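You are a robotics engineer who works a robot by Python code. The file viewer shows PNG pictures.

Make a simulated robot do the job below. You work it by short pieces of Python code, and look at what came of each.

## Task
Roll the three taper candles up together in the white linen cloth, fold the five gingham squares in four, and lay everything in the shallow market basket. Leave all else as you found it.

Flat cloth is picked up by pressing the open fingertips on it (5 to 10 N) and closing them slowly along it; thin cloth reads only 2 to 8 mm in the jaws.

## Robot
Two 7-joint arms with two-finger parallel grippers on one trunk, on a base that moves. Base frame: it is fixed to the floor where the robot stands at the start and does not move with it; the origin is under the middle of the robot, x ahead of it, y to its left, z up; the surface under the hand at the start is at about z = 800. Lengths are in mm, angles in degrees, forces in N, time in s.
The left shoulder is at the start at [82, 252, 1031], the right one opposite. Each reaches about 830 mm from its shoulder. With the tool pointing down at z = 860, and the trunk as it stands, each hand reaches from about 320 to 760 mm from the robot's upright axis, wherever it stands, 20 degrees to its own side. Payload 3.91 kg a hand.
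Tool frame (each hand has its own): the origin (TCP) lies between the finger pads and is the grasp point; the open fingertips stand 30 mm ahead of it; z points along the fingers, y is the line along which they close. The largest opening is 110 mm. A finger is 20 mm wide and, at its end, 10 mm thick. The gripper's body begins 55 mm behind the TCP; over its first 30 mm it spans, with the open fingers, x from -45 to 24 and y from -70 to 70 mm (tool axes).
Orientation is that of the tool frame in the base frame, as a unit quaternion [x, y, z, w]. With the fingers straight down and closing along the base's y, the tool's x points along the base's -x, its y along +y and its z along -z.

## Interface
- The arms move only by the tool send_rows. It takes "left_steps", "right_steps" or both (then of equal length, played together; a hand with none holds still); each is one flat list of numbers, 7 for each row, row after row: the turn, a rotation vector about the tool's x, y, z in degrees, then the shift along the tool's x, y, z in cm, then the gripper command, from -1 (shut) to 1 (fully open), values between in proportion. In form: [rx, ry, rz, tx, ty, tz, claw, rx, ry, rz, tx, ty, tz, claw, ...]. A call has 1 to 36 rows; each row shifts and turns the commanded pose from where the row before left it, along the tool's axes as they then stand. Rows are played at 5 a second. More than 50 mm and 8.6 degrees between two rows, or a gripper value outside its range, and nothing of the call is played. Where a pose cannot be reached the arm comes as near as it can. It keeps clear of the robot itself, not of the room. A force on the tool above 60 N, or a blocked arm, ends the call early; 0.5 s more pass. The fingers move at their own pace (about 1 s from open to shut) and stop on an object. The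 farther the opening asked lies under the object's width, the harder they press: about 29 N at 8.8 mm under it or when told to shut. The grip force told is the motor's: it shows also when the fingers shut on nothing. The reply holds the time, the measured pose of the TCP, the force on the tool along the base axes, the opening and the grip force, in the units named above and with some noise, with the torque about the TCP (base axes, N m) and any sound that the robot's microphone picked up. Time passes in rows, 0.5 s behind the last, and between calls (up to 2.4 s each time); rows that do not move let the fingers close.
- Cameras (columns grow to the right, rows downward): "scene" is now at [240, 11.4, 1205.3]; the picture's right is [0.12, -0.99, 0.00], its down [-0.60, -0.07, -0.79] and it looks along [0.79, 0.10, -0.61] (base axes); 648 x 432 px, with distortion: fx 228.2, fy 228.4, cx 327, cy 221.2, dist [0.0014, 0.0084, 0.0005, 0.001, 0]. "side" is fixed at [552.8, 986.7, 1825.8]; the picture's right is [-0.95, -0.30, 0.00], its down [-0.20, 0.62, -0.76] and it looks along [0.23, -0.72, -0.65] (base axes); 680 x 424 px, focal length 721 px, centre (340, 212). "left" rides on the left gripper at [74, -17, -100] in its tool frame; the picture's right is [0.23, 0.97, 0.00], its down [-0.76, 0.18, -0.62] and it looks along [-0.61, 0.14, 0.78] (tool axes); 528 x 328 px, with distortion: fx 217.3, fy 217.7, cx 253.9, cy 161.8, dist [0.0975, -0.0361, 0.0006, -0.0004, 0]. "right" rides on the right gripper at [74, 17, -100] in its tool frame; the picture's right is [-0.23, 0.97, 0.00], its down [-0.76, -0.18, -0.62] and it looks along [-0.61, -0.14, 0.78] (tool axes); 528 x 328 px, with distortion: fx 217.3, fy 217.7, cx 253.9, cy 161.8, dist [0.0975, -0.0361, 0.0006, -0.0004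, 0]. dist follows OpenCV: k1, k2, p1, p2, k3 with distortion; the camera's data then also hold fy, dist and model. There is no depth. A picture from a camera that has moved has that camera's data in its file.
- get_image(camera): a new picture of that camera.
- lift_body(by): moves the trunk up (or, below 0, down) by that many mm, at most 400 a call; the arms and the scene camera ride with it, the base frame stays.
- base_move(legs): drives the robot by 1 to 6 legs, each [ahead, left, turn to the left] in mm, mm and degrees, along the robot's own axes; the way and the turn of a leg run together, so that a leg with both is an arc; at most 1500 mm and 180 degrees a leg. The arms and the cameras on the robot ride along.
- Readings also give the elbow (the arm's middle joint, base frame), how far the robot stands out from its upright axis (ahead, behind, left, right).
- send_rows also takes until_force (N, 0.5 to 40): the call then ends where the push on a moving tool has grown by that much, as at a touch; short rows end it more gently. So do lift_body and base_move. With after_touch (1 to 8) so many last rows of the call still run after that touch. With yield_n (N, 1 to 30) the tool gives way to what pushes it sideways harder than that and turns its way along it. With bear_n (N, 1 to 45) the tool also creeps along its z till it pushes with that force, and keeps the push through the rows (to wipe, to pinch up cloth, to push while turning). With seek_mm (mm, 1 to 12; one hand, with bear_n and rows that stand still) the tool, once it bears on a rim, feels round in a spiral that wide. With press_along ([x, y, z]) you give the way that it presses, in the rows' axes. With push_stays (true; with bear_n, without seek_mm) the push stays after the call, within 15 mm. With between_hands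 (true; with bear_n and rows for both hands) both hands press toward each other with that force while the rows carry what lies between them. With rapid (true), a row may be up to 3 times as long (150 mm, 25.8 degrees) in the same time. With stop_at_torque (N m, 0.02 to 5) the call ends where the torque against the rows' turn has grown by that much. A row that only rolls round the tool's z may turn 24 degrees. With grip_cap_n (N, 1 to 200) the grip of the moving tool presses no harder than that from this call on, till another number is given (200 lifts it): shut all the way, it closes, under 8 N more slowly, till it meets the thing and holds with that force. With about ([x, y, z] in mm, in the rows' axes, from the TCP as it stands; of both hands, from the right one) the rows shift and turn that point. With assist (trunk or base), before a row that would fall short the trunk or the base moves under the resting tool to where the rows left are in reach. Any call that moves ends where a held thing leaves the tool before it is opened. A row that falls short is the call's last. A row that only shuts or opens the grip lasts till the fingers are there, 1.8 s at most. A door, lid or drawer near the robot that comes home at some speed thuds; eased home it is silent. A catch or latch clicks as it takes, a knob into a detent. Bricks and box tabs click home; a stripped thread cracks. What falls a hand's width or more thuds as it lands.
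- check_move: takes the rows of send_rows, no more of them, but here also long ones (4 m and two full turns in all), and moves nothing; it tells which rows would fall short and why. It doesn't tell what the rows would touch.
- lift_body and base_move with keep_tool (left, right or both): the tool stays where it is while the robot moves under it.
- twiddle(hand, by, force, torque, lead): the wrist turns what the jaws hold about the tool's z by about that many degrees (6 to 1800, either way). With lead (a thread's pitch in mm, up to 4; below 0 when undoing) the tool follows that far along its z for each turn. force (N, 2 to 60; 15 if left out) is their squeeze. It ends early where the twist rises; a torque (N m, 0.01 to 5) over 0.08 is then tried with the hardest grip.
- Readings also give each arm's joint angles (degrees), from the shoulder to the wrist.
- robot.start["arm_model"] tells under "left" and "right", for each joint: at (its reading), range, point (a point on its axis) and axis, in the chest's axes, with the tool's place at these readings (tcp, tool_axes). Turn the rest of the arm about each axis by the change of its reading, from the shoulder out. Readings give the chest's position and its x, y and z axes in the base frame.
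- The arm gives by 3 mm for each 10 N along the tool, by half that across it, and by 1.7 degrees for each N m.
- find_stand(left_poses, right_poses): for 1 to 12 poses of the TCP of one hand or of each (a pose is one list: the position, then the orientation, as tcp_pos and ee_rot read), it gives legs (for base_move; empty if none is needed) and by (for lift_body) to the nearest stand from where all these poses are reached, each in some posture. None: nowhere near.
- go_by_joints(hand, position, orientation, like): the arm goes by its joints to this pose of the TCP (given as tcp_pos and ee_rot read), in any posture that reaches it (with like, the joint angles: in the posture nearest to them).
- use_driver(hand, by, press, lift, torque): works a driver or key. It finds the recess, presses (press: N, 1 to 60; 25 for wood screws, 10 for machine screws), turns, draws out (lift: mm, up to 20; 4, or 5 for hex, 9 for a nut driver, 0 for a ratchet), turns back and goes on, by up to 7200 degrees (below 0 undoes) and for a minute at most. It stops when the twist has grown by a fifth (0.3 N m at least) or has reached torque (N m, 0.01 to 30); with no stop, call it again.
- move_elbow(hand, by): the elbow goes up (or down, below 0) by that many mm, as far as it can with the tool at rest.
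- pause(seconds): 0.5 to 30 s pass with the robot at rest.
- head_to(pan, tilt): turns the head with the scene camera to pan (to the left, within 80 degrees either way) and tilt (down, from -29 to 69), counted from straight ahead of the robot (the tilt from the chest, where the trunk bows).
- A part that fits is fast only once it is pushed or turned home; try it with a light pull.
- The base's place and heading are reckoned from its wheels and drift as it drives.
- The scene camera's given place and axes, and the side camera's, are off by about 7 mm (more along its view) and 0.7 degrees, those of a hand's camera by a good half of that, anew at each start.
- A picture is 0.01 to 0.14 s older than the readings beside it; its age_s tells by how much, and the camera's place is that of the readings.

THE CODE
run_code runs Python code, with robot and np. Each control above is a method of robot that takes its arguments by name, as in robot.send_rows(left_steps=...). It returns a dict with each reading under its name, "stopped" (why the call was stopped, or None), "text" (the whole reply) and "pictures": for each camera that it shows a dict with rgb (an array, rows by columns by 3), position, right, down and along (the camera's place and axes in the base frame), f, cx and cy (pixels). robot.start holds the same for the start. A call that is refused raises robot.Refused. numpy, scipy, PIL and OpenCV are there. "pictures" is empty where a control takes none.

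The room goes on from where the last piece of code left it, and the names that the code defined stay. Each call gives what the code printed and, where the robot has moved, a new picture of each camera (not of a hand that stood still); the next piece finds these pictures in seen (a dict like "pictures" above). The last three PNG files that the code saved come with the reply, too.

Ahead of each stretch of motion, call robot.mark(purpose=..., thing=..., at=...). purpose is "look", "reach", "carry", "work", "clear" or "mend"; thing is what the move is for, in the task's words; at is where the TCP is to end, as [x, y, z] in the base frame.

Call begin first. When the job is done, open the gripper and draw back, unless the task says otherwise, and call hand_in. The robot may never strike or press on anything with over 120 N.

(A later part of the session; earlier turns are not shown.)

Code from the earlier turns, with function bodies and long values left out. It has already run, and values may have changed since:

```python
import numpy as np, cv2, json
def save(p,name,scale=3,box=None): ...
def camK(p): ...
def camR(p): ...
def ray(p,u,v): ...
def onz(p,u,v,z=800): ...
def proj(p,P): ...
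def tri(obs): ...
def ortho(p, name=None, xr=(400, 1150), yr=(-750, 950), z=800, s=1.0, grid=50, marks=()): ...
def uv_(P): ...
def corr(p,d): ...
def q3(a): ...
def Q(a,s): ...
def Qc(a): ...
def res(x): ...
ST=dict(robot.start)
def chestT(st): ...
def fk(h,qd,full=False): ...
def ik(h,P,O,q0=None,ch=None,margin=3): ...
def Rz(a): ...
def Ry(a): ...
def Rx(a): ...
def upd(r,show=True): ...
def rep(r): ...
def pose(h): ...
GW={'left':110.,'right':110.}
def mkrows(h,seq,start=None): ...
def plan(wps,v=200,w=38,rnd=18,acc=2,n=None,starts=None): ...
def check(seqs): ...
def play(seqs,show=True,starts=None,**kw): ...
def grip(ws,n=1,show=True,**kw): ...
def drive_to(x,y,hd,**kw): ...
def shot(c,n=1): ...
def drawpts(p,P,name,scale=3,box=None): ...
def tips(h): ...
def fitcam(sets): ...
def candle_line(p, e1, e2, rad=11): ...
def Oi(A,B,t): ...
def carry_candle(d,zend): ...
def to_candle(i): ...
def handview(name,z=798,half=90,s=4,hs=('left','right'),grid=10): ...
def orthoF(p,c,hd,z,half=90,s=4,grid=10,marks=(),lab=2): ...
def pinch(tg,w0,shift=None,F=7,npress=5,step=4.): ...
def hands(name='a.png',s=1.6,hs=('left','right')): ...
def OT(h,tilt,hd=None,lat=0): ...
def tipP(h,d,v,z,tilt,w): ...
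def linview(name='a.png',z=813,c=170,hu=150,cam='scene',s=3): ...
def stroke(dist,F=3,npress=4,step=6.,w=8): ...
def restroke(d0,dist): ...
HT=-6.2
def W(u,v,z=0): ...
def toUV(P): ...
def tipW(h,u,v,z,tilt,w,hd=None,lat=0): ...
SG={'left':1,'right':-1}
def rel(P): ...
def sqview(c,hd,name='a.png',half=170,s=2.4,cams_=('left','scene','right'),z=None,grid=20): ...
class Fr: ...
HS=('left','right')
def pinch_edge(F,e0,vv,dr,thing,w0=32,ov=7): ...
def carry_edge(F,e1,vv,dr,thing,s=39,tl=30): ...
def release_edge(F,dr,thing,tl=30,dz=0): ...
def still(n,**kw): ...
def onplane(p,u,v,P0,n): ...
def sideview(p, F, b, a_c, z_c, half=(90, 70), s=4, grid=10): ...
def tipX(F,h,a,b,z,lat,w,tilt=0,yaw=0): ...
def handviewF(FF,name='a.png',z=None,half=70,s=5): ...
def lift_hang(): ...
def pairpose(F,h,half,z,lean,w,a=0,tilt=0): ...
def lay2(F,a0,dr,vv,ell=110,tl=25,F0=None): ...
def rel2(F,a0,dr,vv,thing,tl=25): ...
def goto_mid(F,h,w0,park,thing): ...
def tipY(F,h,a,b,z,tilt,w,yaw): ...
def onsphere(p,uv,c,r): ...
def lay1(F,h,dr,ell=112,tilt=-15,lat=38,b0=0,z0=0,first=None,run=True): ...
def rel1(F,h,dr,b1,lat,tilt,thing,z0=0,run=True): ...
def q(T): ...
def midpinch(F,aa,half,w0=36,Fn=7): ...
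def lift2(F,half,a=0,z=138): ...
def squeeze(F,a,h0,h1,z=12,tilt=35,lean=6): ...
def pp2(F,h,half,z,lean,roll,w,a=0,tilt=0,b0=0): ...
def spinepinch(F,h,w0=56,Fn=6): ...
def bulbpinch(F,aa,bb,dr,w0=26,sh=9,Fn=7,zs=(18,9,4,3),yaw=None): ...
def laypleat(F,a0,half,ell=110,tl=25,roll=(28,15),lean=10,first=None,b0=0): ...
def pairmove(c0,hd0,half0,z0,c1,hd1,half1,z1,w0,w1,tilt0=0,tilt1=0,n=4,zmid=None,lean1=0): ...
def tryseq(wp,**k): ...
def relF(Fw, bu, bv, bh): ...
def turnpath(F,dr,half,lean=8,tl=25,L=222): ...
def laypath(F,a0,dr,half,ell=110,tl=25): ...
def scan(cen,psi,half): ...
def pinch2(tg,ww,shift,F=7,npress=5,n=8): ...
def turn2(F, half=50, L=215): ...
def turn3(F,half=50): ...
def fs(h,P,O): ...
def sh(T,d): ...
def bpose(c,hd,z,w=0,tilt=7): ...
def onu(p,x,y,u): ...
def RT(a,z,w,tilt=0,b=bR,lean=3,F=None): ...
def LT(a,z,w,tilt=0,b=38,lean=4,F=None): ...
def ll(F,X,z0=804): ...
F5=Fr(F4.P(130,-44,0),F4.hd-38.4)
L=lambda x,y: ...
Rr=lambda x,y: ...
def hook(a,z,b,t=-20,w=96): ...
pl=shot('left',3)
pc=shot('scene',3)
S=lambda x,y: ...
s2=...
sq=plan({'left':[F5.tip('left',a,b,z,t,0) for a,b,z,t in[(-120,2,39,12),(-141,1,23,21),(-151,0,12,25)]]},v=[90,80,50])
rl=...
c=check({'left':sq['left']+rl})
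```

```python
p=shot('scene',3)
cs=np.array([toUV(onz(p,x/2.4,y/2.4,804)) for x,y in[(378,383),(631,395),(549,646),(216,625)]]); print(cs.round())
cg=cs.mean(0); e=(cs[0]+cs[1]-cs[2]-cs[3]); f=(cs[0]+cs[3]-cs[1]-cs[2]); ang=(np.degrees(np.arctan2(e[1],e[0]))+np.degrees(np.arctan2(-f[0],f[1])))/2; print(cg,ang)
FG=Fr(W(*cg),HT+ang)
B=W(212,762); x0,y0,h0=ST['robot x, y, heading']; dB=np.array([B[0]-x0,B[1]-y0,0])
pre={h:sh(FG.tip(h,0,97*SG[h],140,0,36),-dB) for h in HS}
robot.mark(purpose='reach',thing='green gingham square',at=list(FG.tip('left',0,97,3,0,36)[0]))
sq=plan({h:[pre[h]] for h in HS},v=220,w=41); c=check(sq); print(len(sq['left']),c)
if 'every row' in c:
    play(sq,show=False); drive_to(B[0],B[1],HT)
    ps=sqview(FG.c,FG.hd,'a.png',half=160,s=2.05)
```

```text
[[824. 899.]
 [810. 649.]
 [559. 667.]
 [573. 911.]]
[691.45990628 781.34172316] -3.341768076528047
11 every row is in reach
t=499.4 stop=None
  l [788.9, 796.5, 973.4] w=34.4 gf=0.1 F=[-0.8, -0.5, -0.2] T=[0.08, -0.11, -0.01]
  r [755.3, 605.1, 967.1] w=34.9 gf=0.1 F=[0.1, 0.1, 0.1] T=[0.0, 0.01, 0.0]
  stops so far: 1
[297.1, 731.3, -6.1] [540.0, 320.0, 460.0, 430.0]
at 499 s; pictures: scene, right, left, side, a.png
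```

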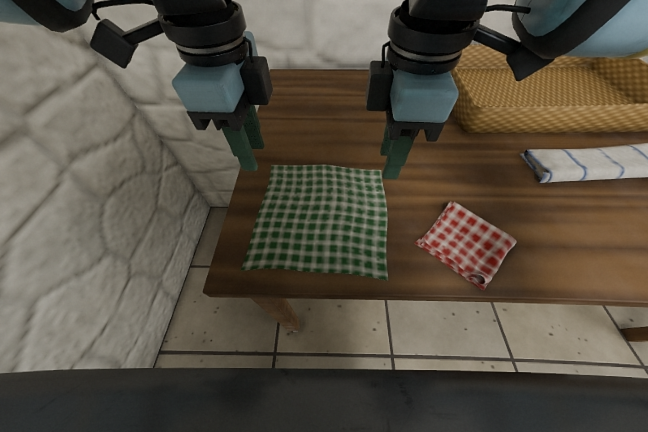

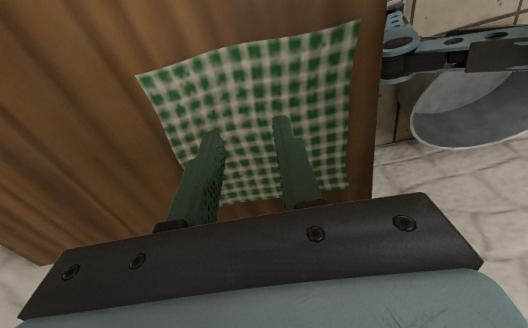

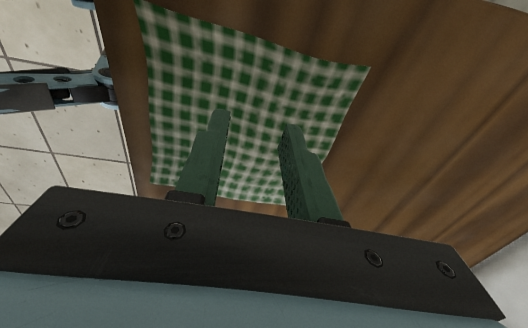

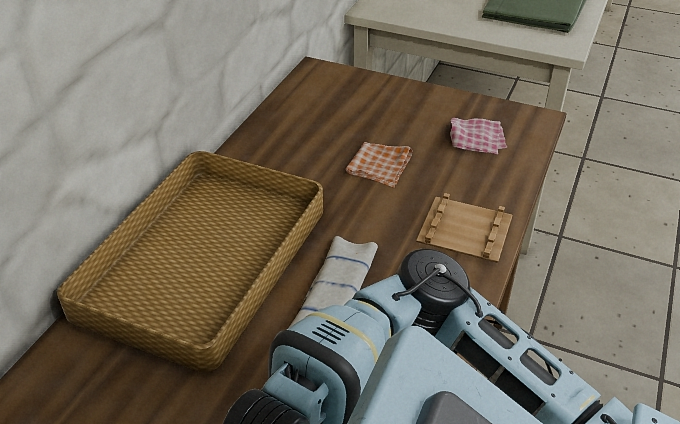

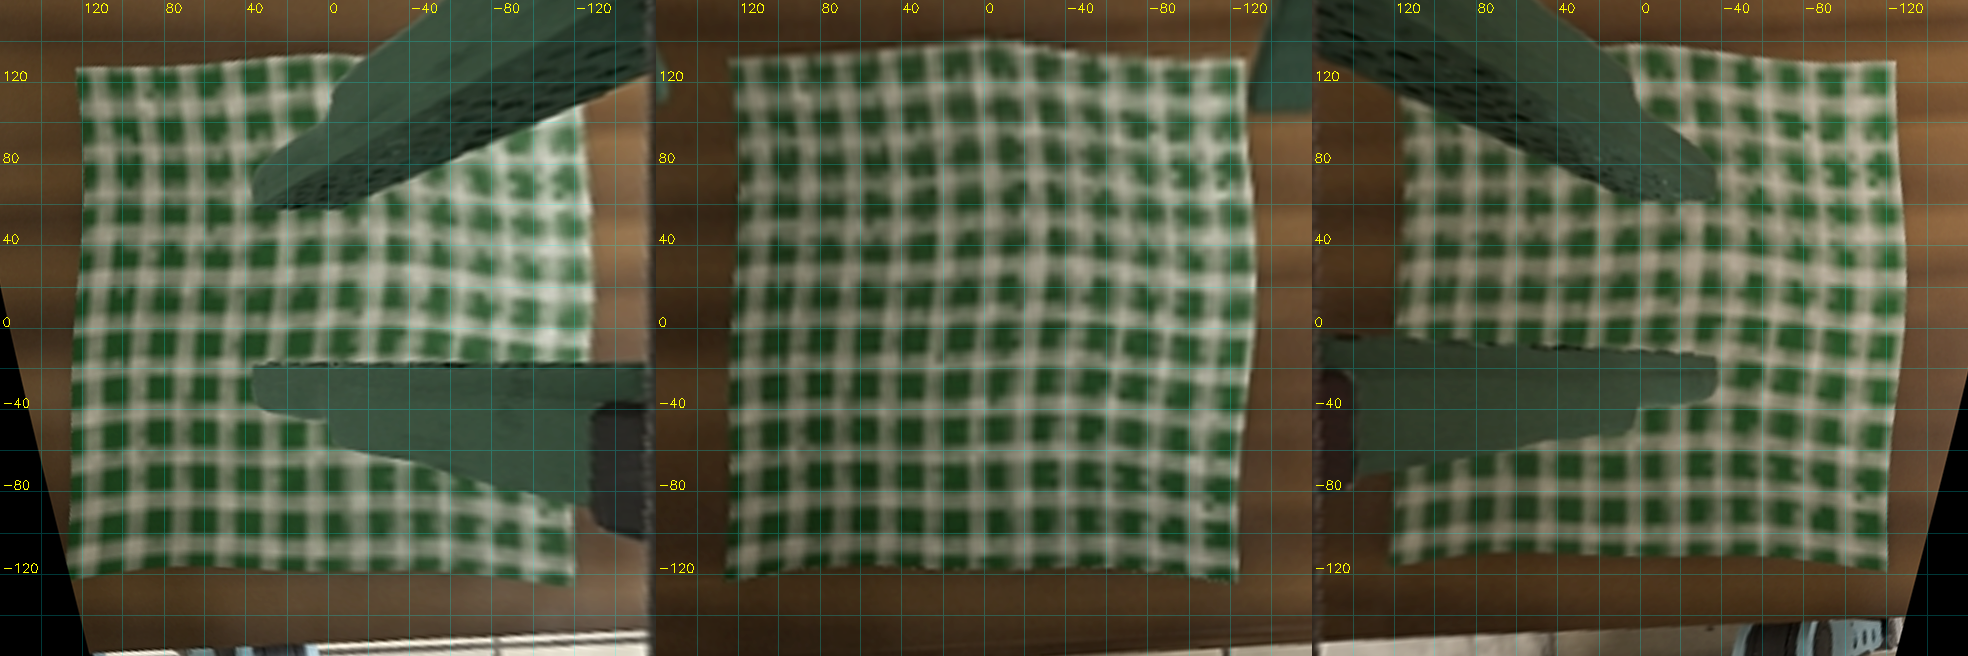

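```python
aa={'left':2.5,'right':6}
play(plan({h:[FG.tip(h,aa[h],97*SG[h],z,0,36) for z in(24,6,3)] for h in HS},v=[160,70,25]),show=False)
r=pinch({h:FG.tip(h,aa[h],97*SG[h],3,0,36)[:2] for h in HS},36,F=7,npress=5)
if all(1<ST[h+'_gripper_width']<5 for h in HS):
    F1=Fr(W(700,772),HT+58)
    robot.mark(purpose='work',thing='green gingham square (first fold)',at=list(F1.tip('right',-50,-96.5,12,25,0)[0]))
    wp=pairmove(FG.P(4,0,0),FG.hd,96.5,138,F1.P(78,0,0),F1.hd,96.5,138,0,0,n=4)
    wp={h:[FG.tip(h,aa[h],96.7*SG[h],20,0,0),FG.tip(h,4,96.5*SG[h],138,0,0)]+wp[h] for h in HS}
    sq=plan(wp,v=[50,110,140,140,140,140],w=34); c=check(sq); print(len(sq['left']),c)
    if 'every row' in c: r=play(sq)
hands('a.png',1.7)
```

```text
t=506.3 stop=None
  l [790.1, 796.6, 835.2] w=1.8 gf=29.2 F=[-1.4, -1.5, 8.2] T=[0.07, -0.1, 0.01]
  r [761.3, 605.8, 827.0] w=1.9 gf=28.7 F=[0.4, 1.5, 5.3] T=[-0.02, 0.05, -0.01]
  left_mean force: [-1.18, -0.37, 6.47]
  right_mean force: [-0.02, 0.1, 6.39]
  left joints allow a turn about the tool's z of: [150.0, -190.0]
  right joints allow a turn about the tool's z of: [180.0, -160.0]
  stops so far: 1
18 every row is in reach
t=510.4 stop=None
  l [752.2, 813.2, 968.5] w=1.8 gf=28.8 F=[-0.5, -0.3, 0.0] T=[0.03, -0.08, -0.03]
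  r [903.0, 692.7, 961.8] w=1.8 gf=29.5 F=[-0.1, 0.3, -0.1] T=[-0.03, 0.01, -0.02]
  left joints allow a turn about the tool's z of: [220.0, -130.0]
  right joints allow a turn about the tool's z of: [270.0, -70.0]
  stops so far: 1
at 511 s; pictures: scene, right, left, side, a.png
```

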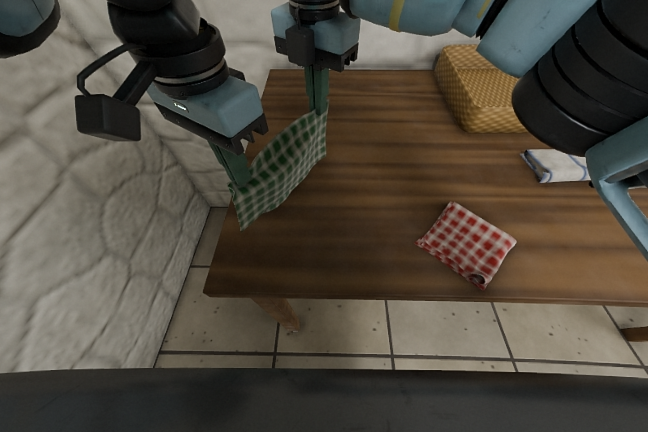

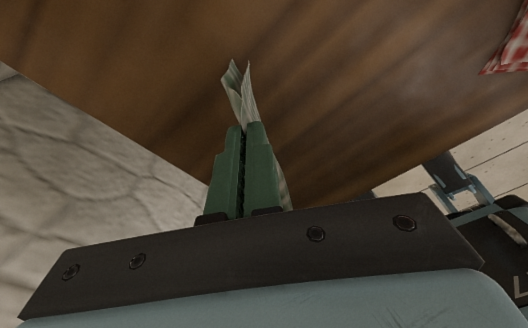

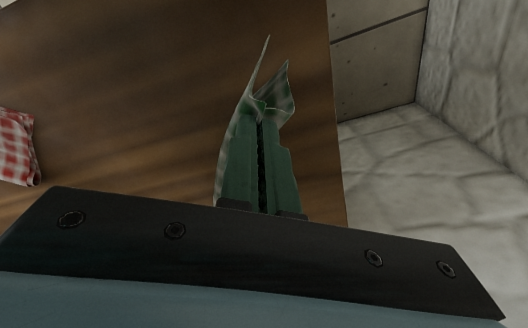

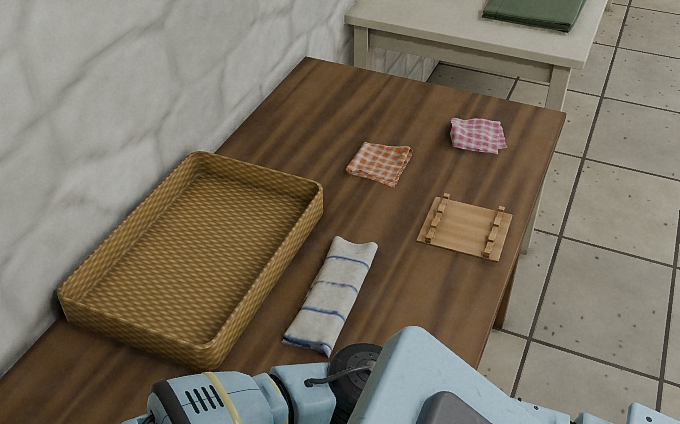

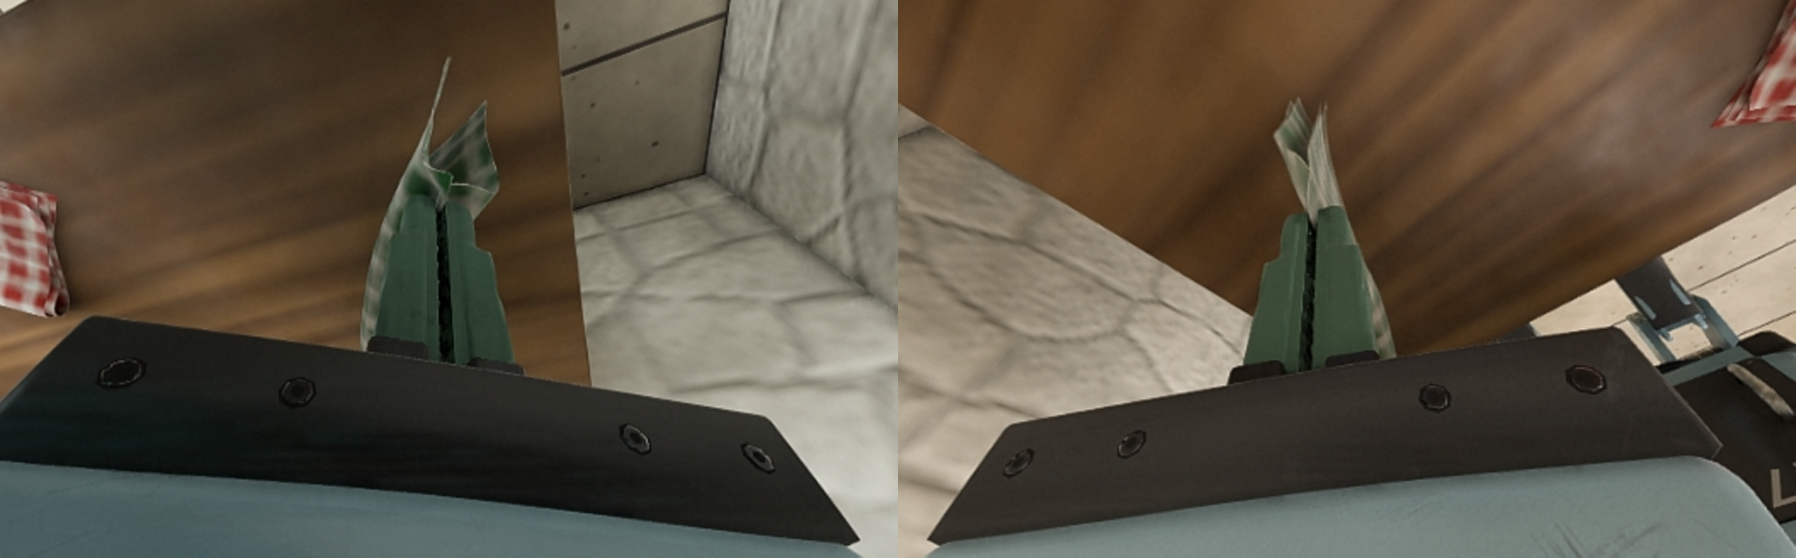

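```python
vv={'left':96.5,'right':-96.5}
def to_far(F1,thing):
    F2=Fr(F1.P(-3,0,0),F1.hd-90)
    robot.mark(purpose='reach',thing=thing+' (far end, for the second fold)',at=list(F2.tip('right',110,-50,3,0,28)[0]))
    wp={h:[] for h in HS}
    c0=F1.P(78-132,0,0); c1=F2.P(100,0,0)
    for t in(.25,.5,.75,1):
        F=Fr(c0*(1-t)+c1*t,F1.hd-90*t)
        for h in HS: wp[h].append(pp2(F,h,96.5+(54-96.5)*t**2,58+18*min(1,2*t),4*t,0,30,tilt=11*(1-t)))
    sq=plan(wp,v=200,w=41); c=check(sq); print(len(sq['left']),c)
    if 'every row' in c: play(sq)
    return F2
r=lay2(F1,78,-1,vv)
if r and not r['stopped']:
    r=rel2(F1,78,-1,vv,'green gingham square')
    F2=to_far(F1,'green gingham square')
    ps=sqview(F2.c,F2.hd,'a.png',half=(160,110),s=2.9)
    save(ps['scene'],'b.png',7,box=(220,130,410,310))
```

```text
t=515.6 stop=None
  l [666.0, 704.5, 892.5] w=32.3 gf=0.0 F=[-0.8, -0.6, -0.3] T=[0.09, -0.11, -0.02]
  r [817.9, 584.6, 885.5] w=32.0 gf=0.0 F=[0.3, -0.2, 0.0] T=[0.04, 0.06, 0.01]
  left joints allow a turn about the tool's z of: [240.0, -110.0]
  right joints allow a turn about the tool's z of: [250.0, -90.0]
  stops so far: 1
13 every row is in reach
t=518.7 stop=None
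  l [889.8, 670.8, 909.6] w=29.4 gf=0.2 F=[-1.3, -0.4, -0.2] T=[0.04, -0.16, 0.0]
  r [822.1, 584.0, 903.6] w=32.0 gf=0.0 F=[0.3, 0.3, -0.1] T=[-0.03, 0.04, 0.0]
  left joints allow a turn about the tool's z of: [100.0, -250.0]
  right joints allow a turn about the tool's z of: [160.0, -180.0]
  stops so far: 1
at 519 s; pictures: scene, right, left, side, a.png, b.png
```

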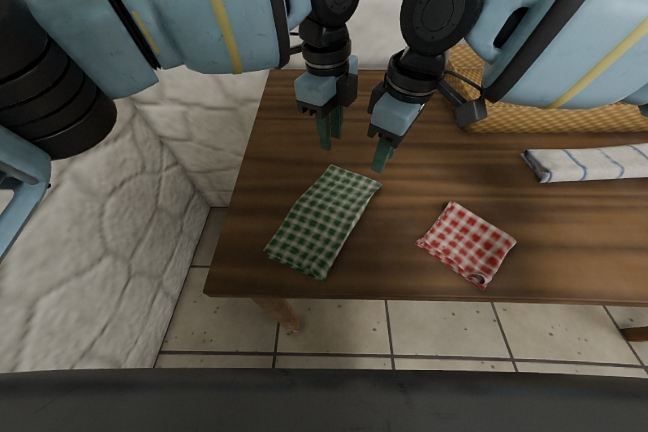

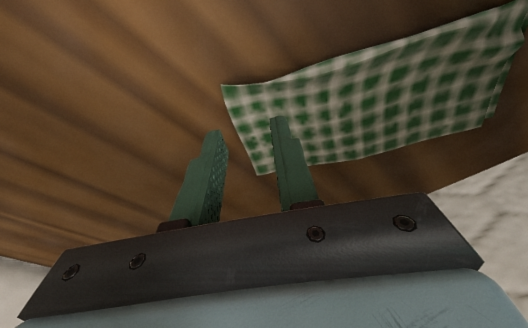

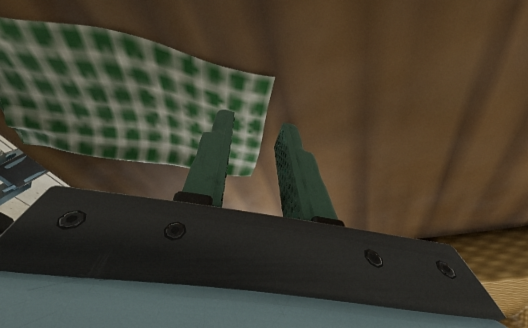

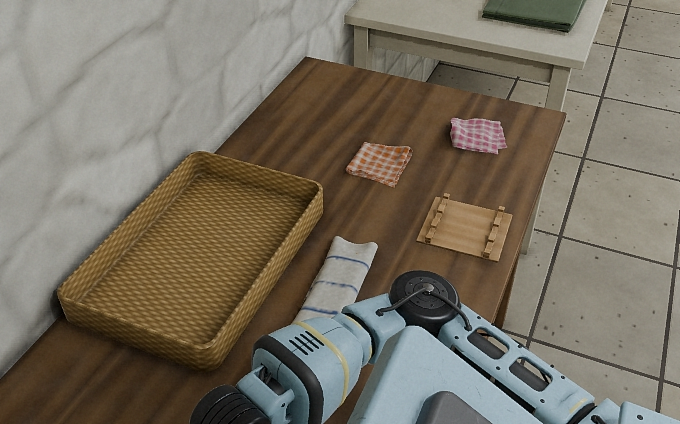

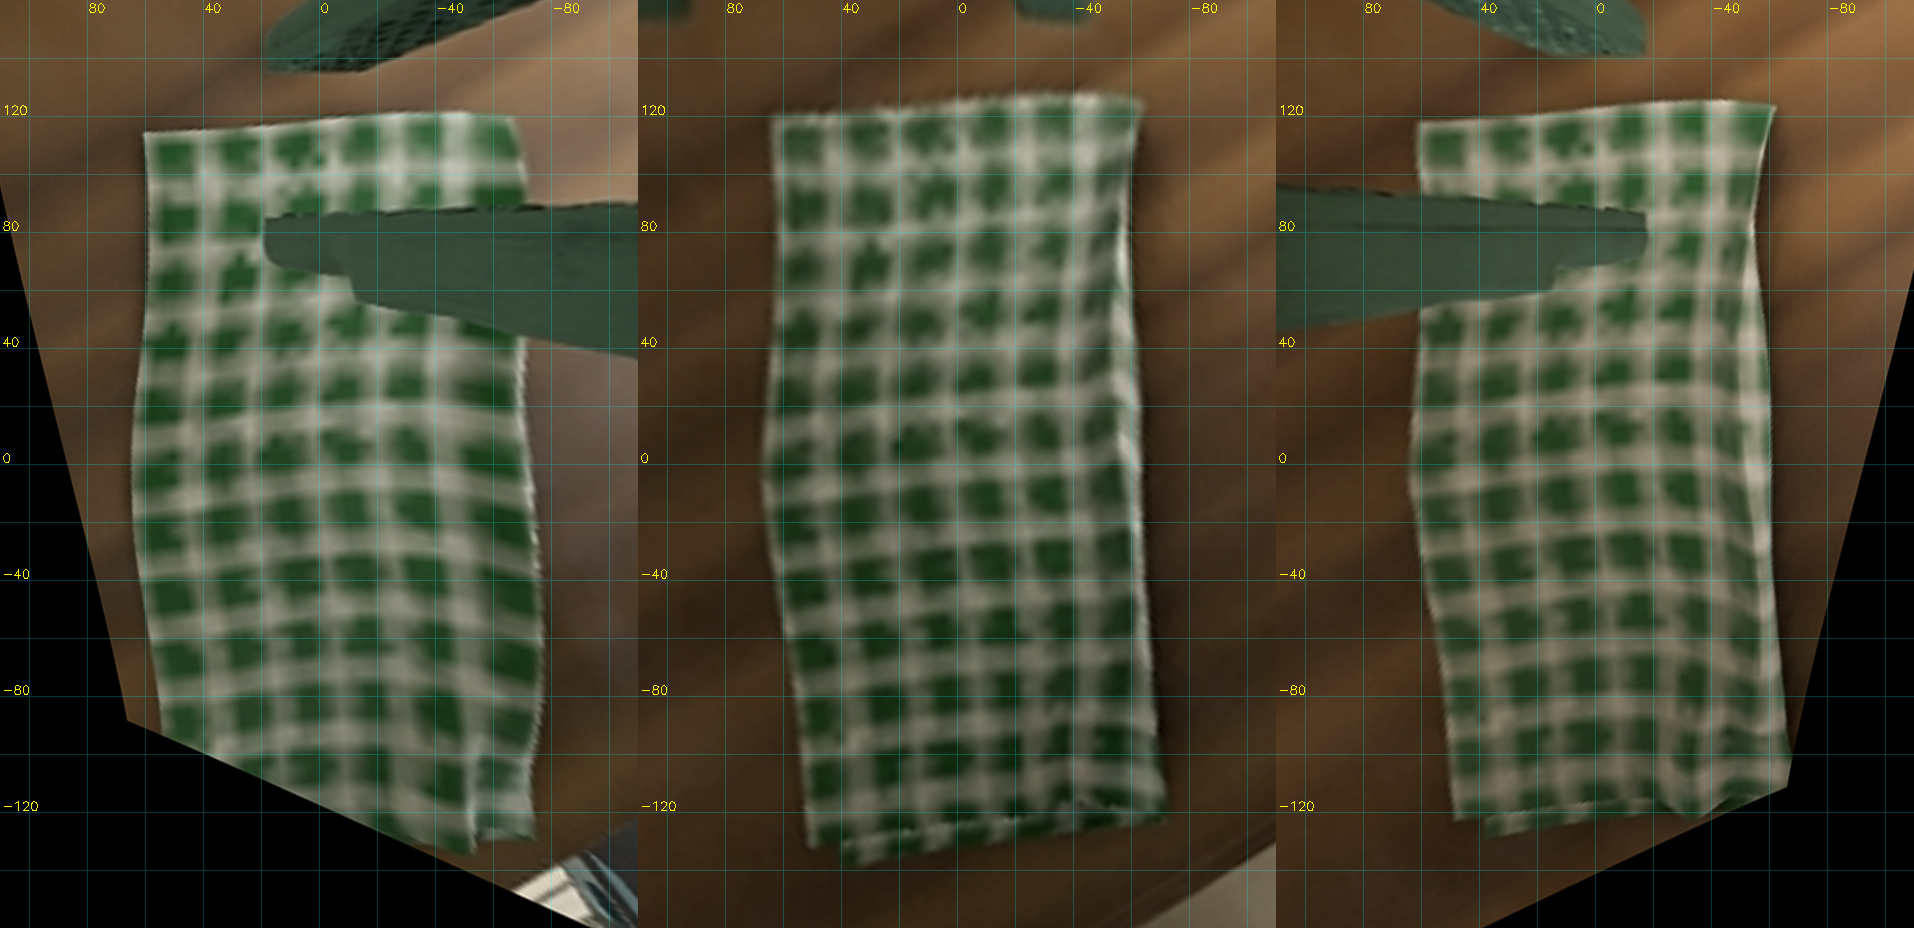

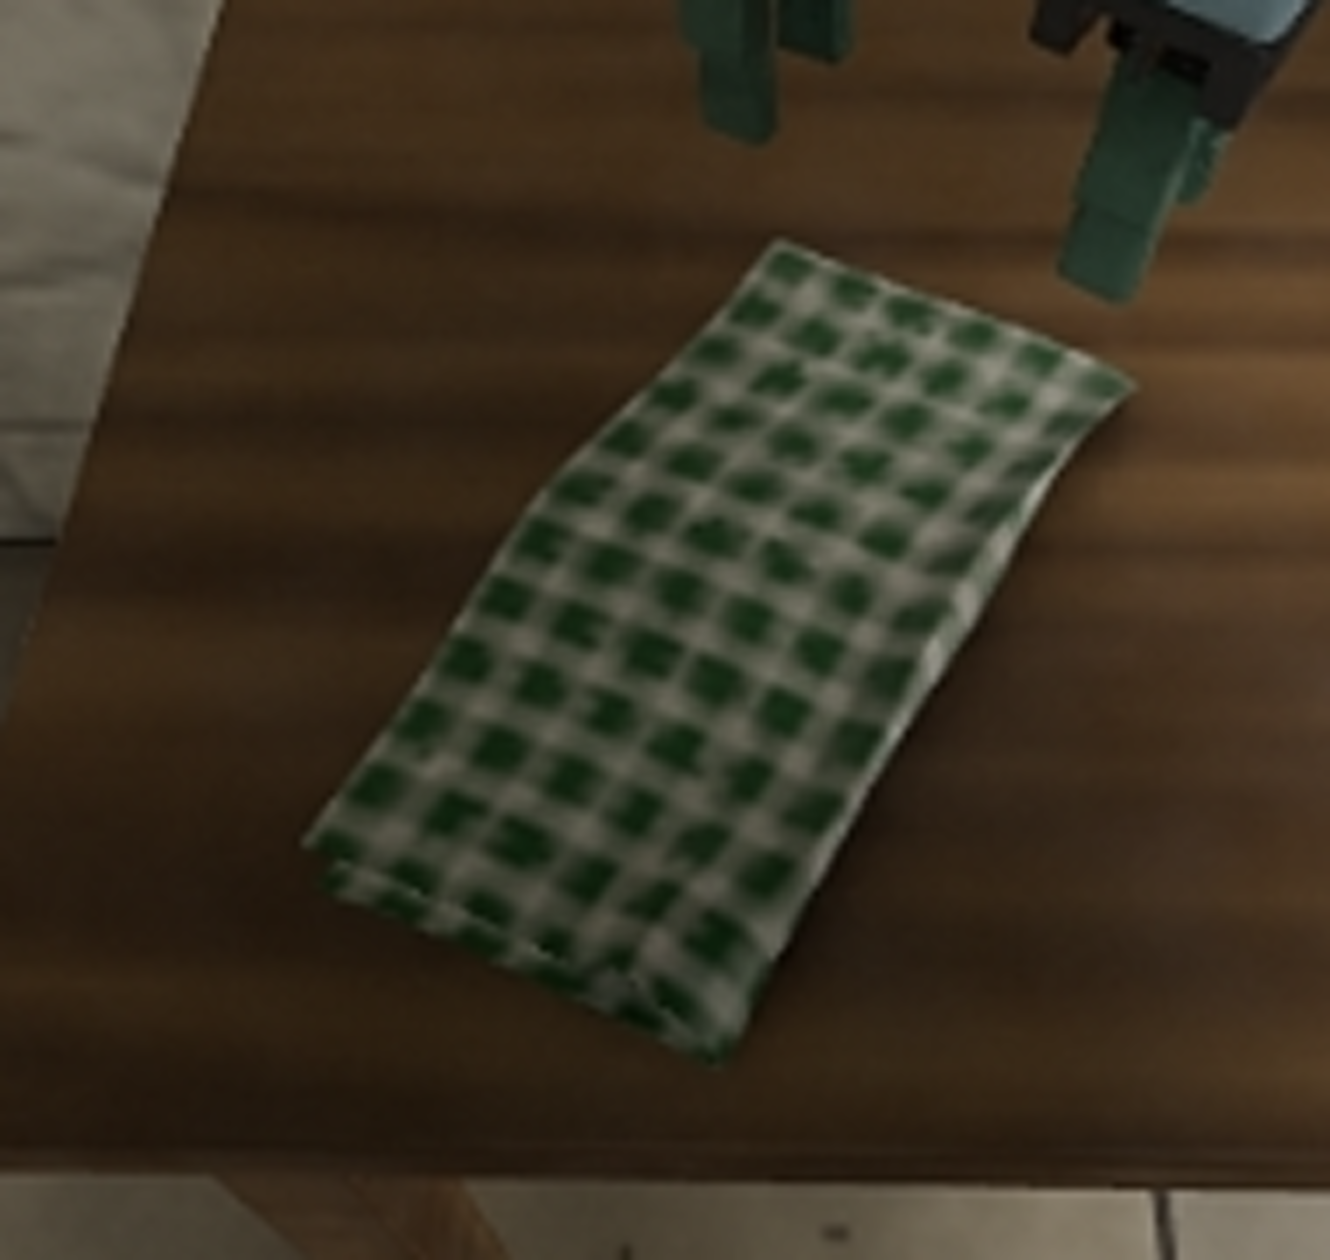

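```python
F2=Fr(F2.c,F2.hd+2.5)
ed={'left':117.6,'right':122.7}; bb={'left':43,'right':-57}
def HT2(h,a,z,w,tilt=0,db=0,lean=3,F=None): return pp2(F or F2,h,abs(bb[h])+db,z,lean,0,w,a=a,tilt=tilt)
sq=plan({h:[HT2(h,ed[h]-11,z,28) for z in(22,6,4)] for h in HS},v=[130,70,30]); c=check(sq); print(c)
if 'every row' in c:
    play(sq,show=False); hands('a.png',1.7)
    r=pinch2({h:HT2(h,ed[h]-11,4,28)[:2] for h in HS},{h:28 for h in HS},{h:-F2.eu*10 for h in HS},F=7)
    robot.mark(purpose='work',thing='green gingham square (second fold)',at=list(HT2('left',ed['left']-231,14,0,28)[0]))
    sq=plan({h:[HT2(h,ed[h]+a,z,0,0,db=-1.5,lean=4) for a,z in[(-26,18),(-42,46),(-62,68)]] for h in HS},v=[50,80,90]); c=check(sq); print(c)
    if 'every row' in c: play(sq)
    hands('b.png',1.7); save(shot('scene',2),'c.png',7,box=(220,130,410,310))
```

```text
every row is in reach
t=523.2 stop=None
  l [882.7, 668.3, 836.3] w=1.9 gf=25.2 F=[-0.2, -2.7, 7.0] T=[0.04, -0.09, 0.0]
  r [826.9, 582.4, 827.1] w=1.8 gf=12.2 F=[2.2, 0.5, 7.0] T=[-0.01, -0.09, -0.01]
  left_mean force: [-0.19, -2.62, 7.04]
  right_mean force: [2.22, 0.57, 6.91]
  left joints allow a turn about the tool's z of: [110.0, -230.0]
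  right joints allow a turn about the tool's z of: [160.0, -180.0]
  stops so far: 1
every row is in reach
t=525.1 stop=None
  l [847.7, 693.4, 899.1] w=1.9 gf=24.9 F=[-1.1, -0.7, 0.0] T=[0.05, -0.08, -0.01]
  r [791.9, 607.4, 891.9] w=1.8 gf=12.4 F=[0.4, 0.4, -0.3] T=[0.03, 0.01, -0.01]
  left joints allow a turn about the tool's z of: [120.0, -250.0]
  right joints allow a turn about the tool's z of: [160.0, -180.0]
  stops so far: 1
at 525 s; pictures: scene, right, left, side, a.png, b.png, c.png
```

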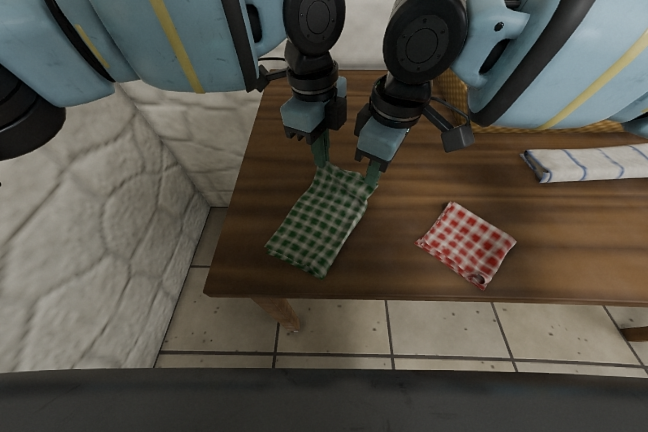

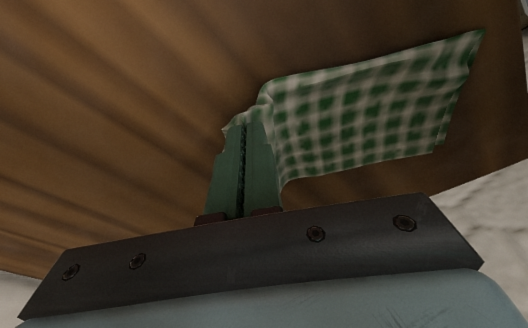

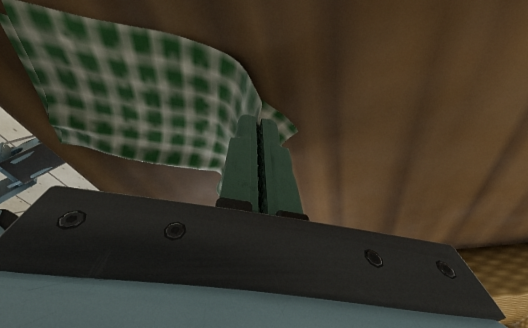

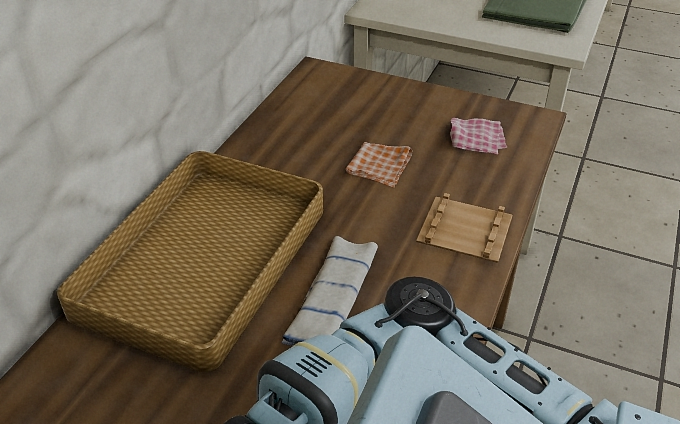

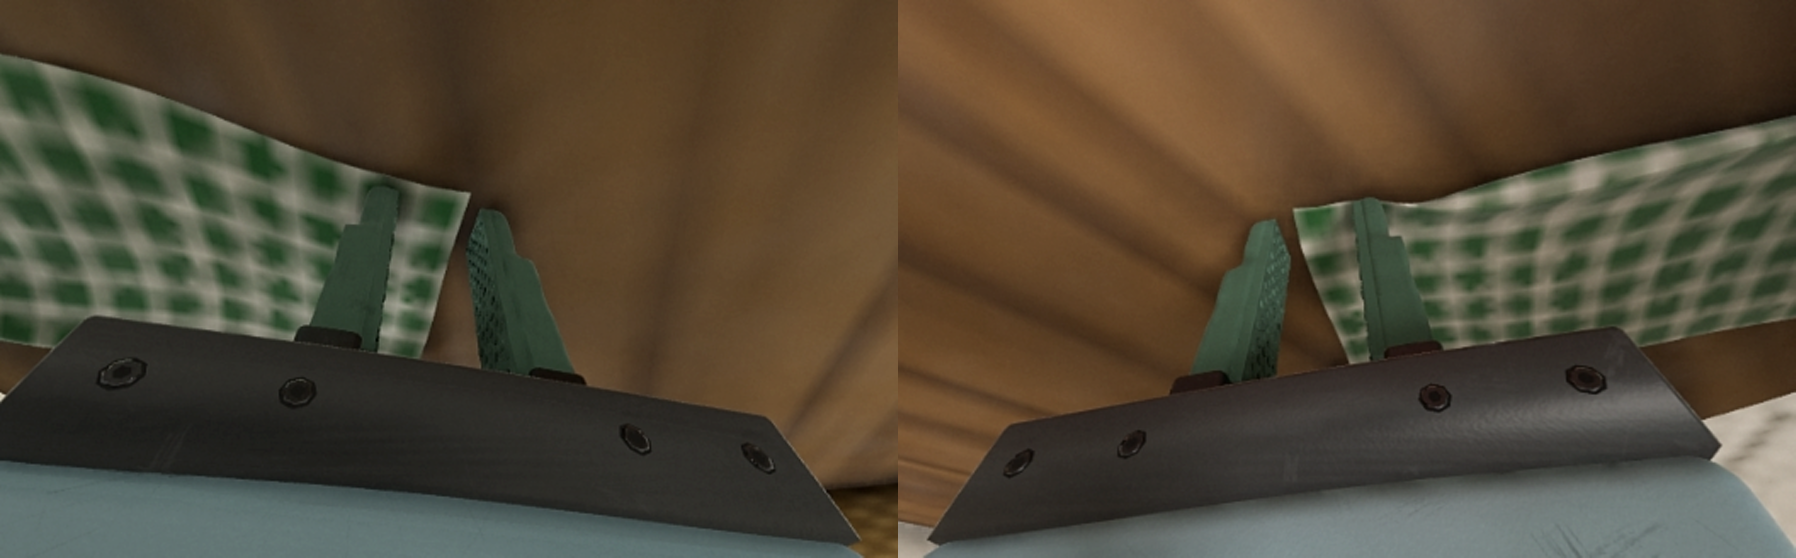

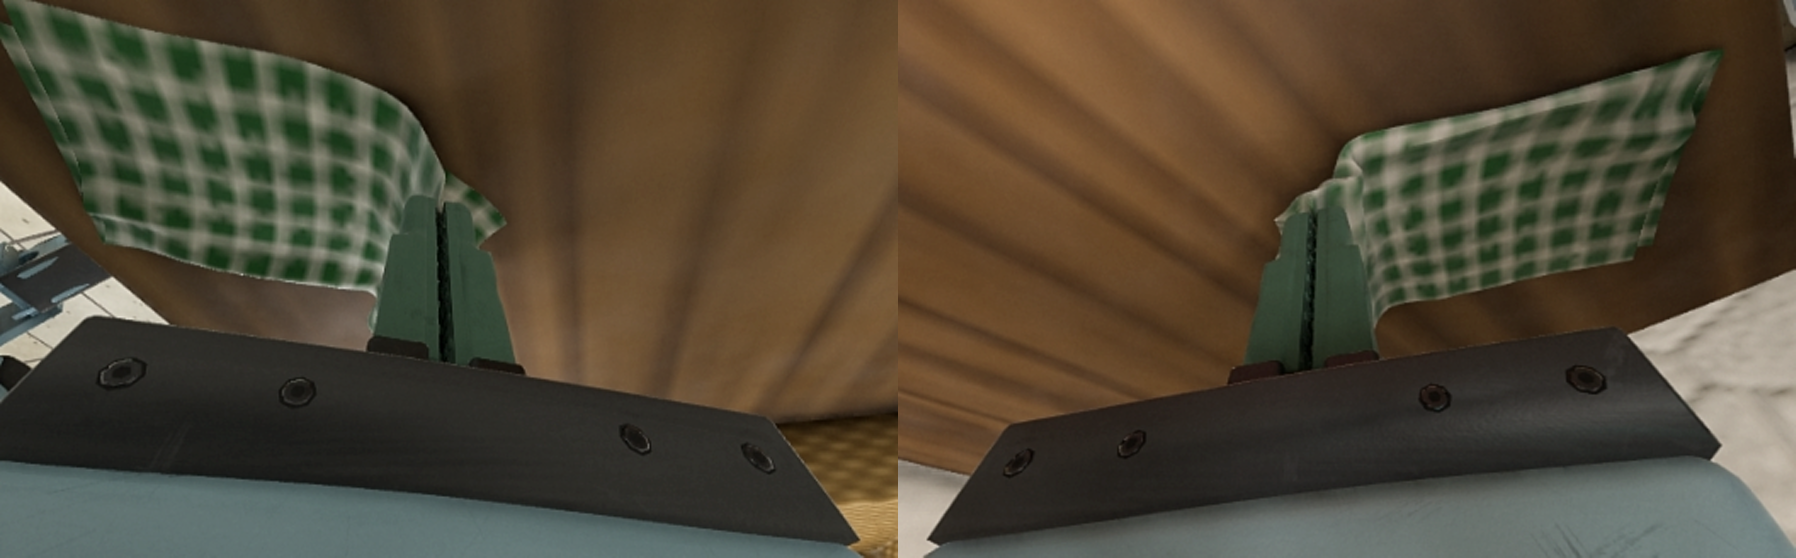

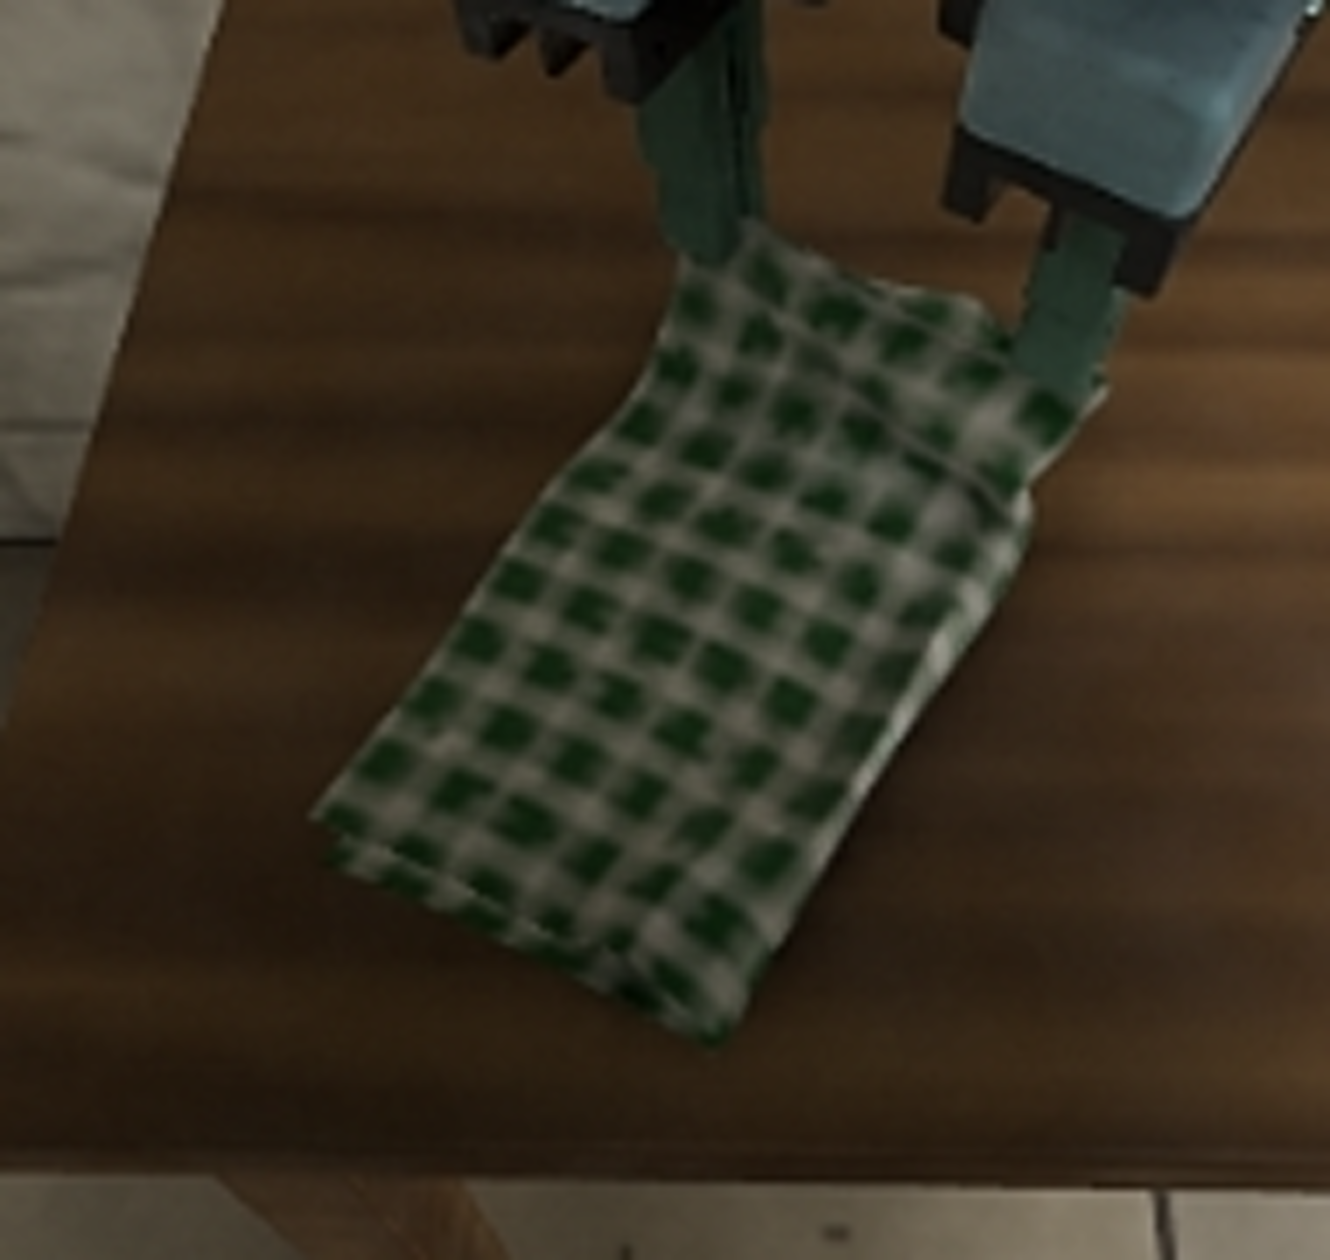

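```python
p=shot('scene',3)
nl=ll(F2,onz(p,220+310/7,130+820/7,805)); nb=ll(F2,onz(p,220+328/7,130+865/7,804)); nr=ll(F2,onz(p,220+722/7,130+1045/7,805)); print(nl,nb,nr)
ne={'left':(nl[0]+nb[0])/2-4,'right':nr[0]-0.5}; print(ne)
pts=[(146,84,0),(106,82,6),(56,55,16),(28,28,24),(19,14,28)]
sq=plan({h:[HT2(h,ne[h]+a,z,0,t,db=-2.5,lean=5) for a,z,t in pts] for h in HS},v=[100,100,100,90,60]); c=check(sq); print(c)
rp=[(18,15,28,14),(15,17,28,24),(10,23,27,28),(7,35,24,30),(10,50,18,32),(20,66,11,32),(34,80,5,32)]
rl={h:[HT2(h,ne[h]+a,z,w,t,db=-2.5+max(0,i-3)*4,lean=5) for i,(a,z,t,w) in enumerate(rp)] for h in HS}
if 'every row' in c:
    play(sq); hands('a.png',1.7)
```

```text
[-124.    56.5    1. ] [-131.4   45.1    0. ] [-121.7  -65.8    1. ]
{'left': np.float64(-131.7), 'right': np.float64(-122.2)}
every row is in reach
t=528.1 stop=None
  l [700.2, 798.6, 845.3] w=1.9 gf=24.8 F=[-0.4, 0.0, 0.0] T=[0.01, -0.02, 0.01]
  r [649.2, 712.3, 839.0] w=1.8 gf=12.4 F=[0.0, 0.3, 0.3] T=[0.0, 0.01, -0.02]
  left joints allow a turn about the tool's z of: [170.0, -150.0]
  right joints allow a turn about the tool's z of: [110.0, -240.0]
  stops so far: 1
at 528 s; pictures: scene, right, left, side, a.png
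```

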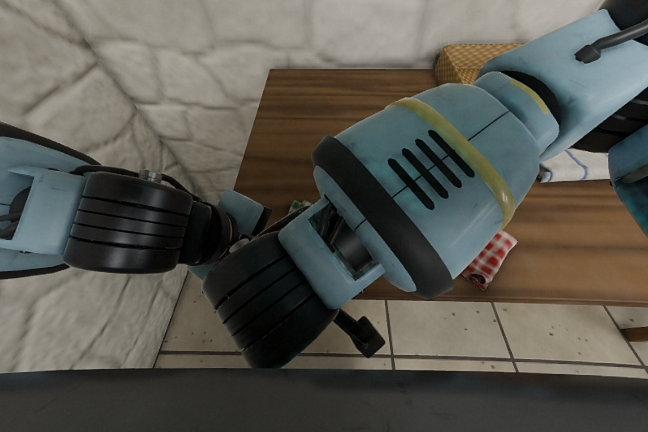

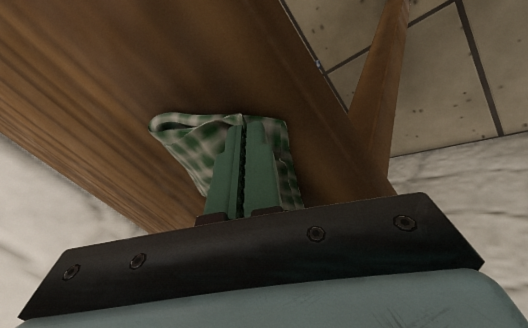

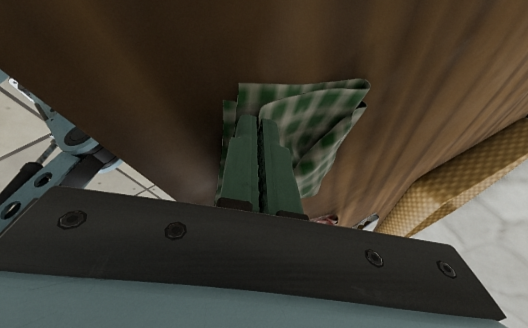

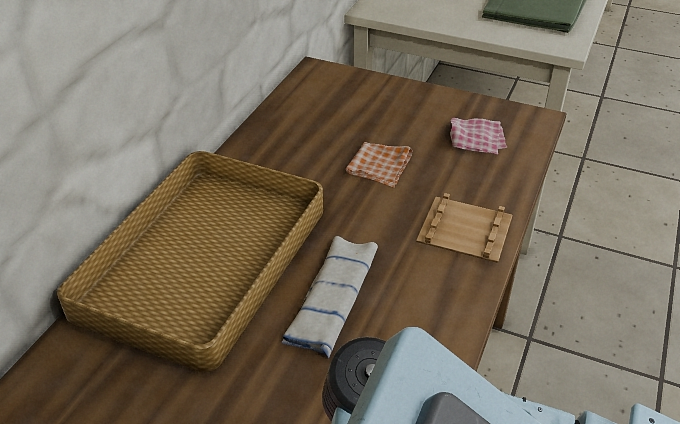

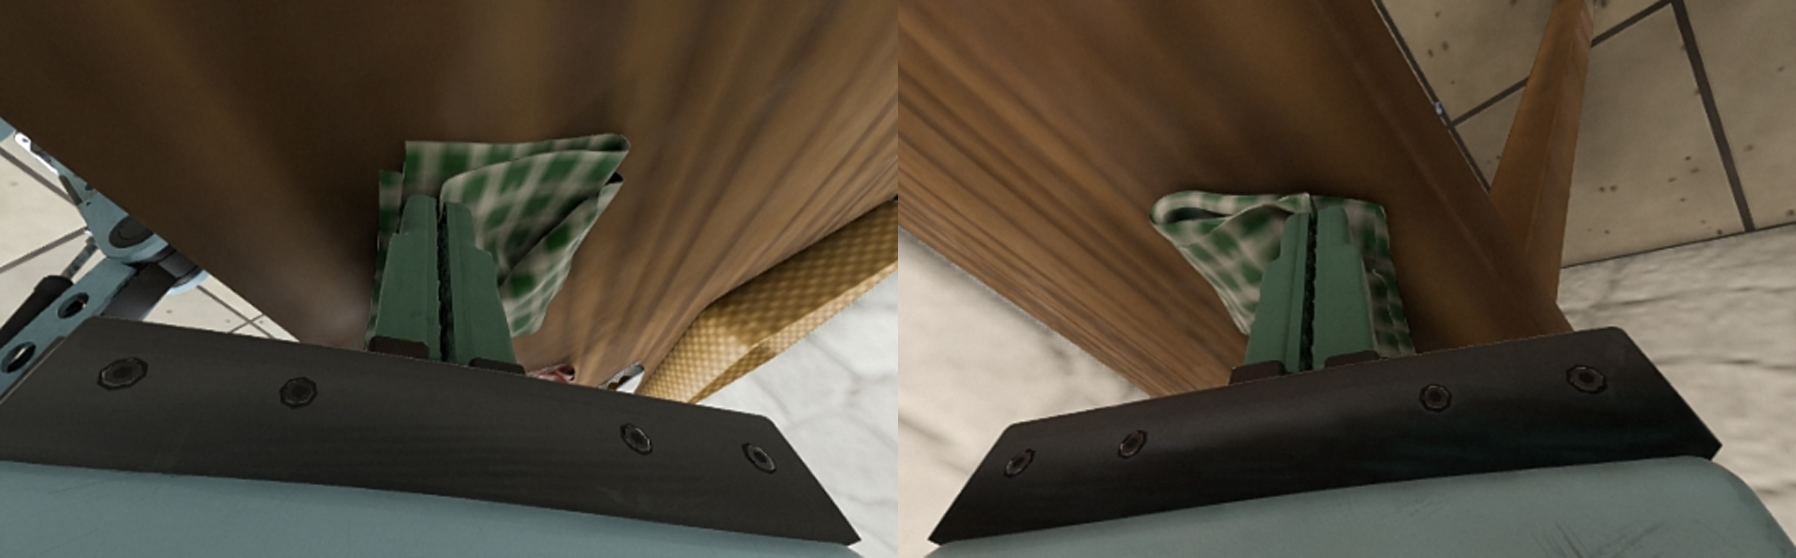

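```python
x0,y0,h0=ST['robot x, y, heading']; FR=Fr(np.array([x0,y0,0]),h0)
F4=Fr(F2.P(-127,-4,0),F2.hd)
F5=Fr(F4.P(130,-38,0),F4.hd-38.4)
robot.mark(purpose='clear',thing='green gingham square',at=list(rl['left'][-1][0]))
st={h:rl[h][-1][:2] for h in HS}; GWs=dict(GW)
wp={'right':[FR.tip('right',450,-130,130,0,36),FR.tip('right',470,-290,160,0,36)],'left':[pp2(Fr(F4.P(75,35,0),F4.hd-14),'left',0,84,4,0,36,tilt=-5),F5.tip('left',0,0,64,-20,50)]}
for h in HS: GW[h]=32
sq=plan(wp,v=220,w=40,starts=st); GW.update(GWs)
full={h:rl[h]+sq[h] for h in HS}; c=check(full); print(len(full['left']),c)
if 'every row' in c:
    play(rl,show=False)
    robot.mark(purpose='reach',thing='green gingham square (outer corner)',at=list(F5.tip('left',-8,0,20,-20,50)[0]))
    play(sq)
    ps={k:shot(k,3) for k in('left','scene')}
    save(ps['left'],'a.png',5,box=(110,0,410,210)); save(ps['scene'],'b.png',8,box=(240,170,400,300))
```

```text
16 left hand would fall short: row 2 (row 2: joint 4 at its end (1 is at the shoulder); short by 5.0 mm and 0.0 degrees; another posture of the arm reaches the last pose; with assist the robot looks for a place from which the rows are in reach)
at 528 s; pictures: scene, side
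```

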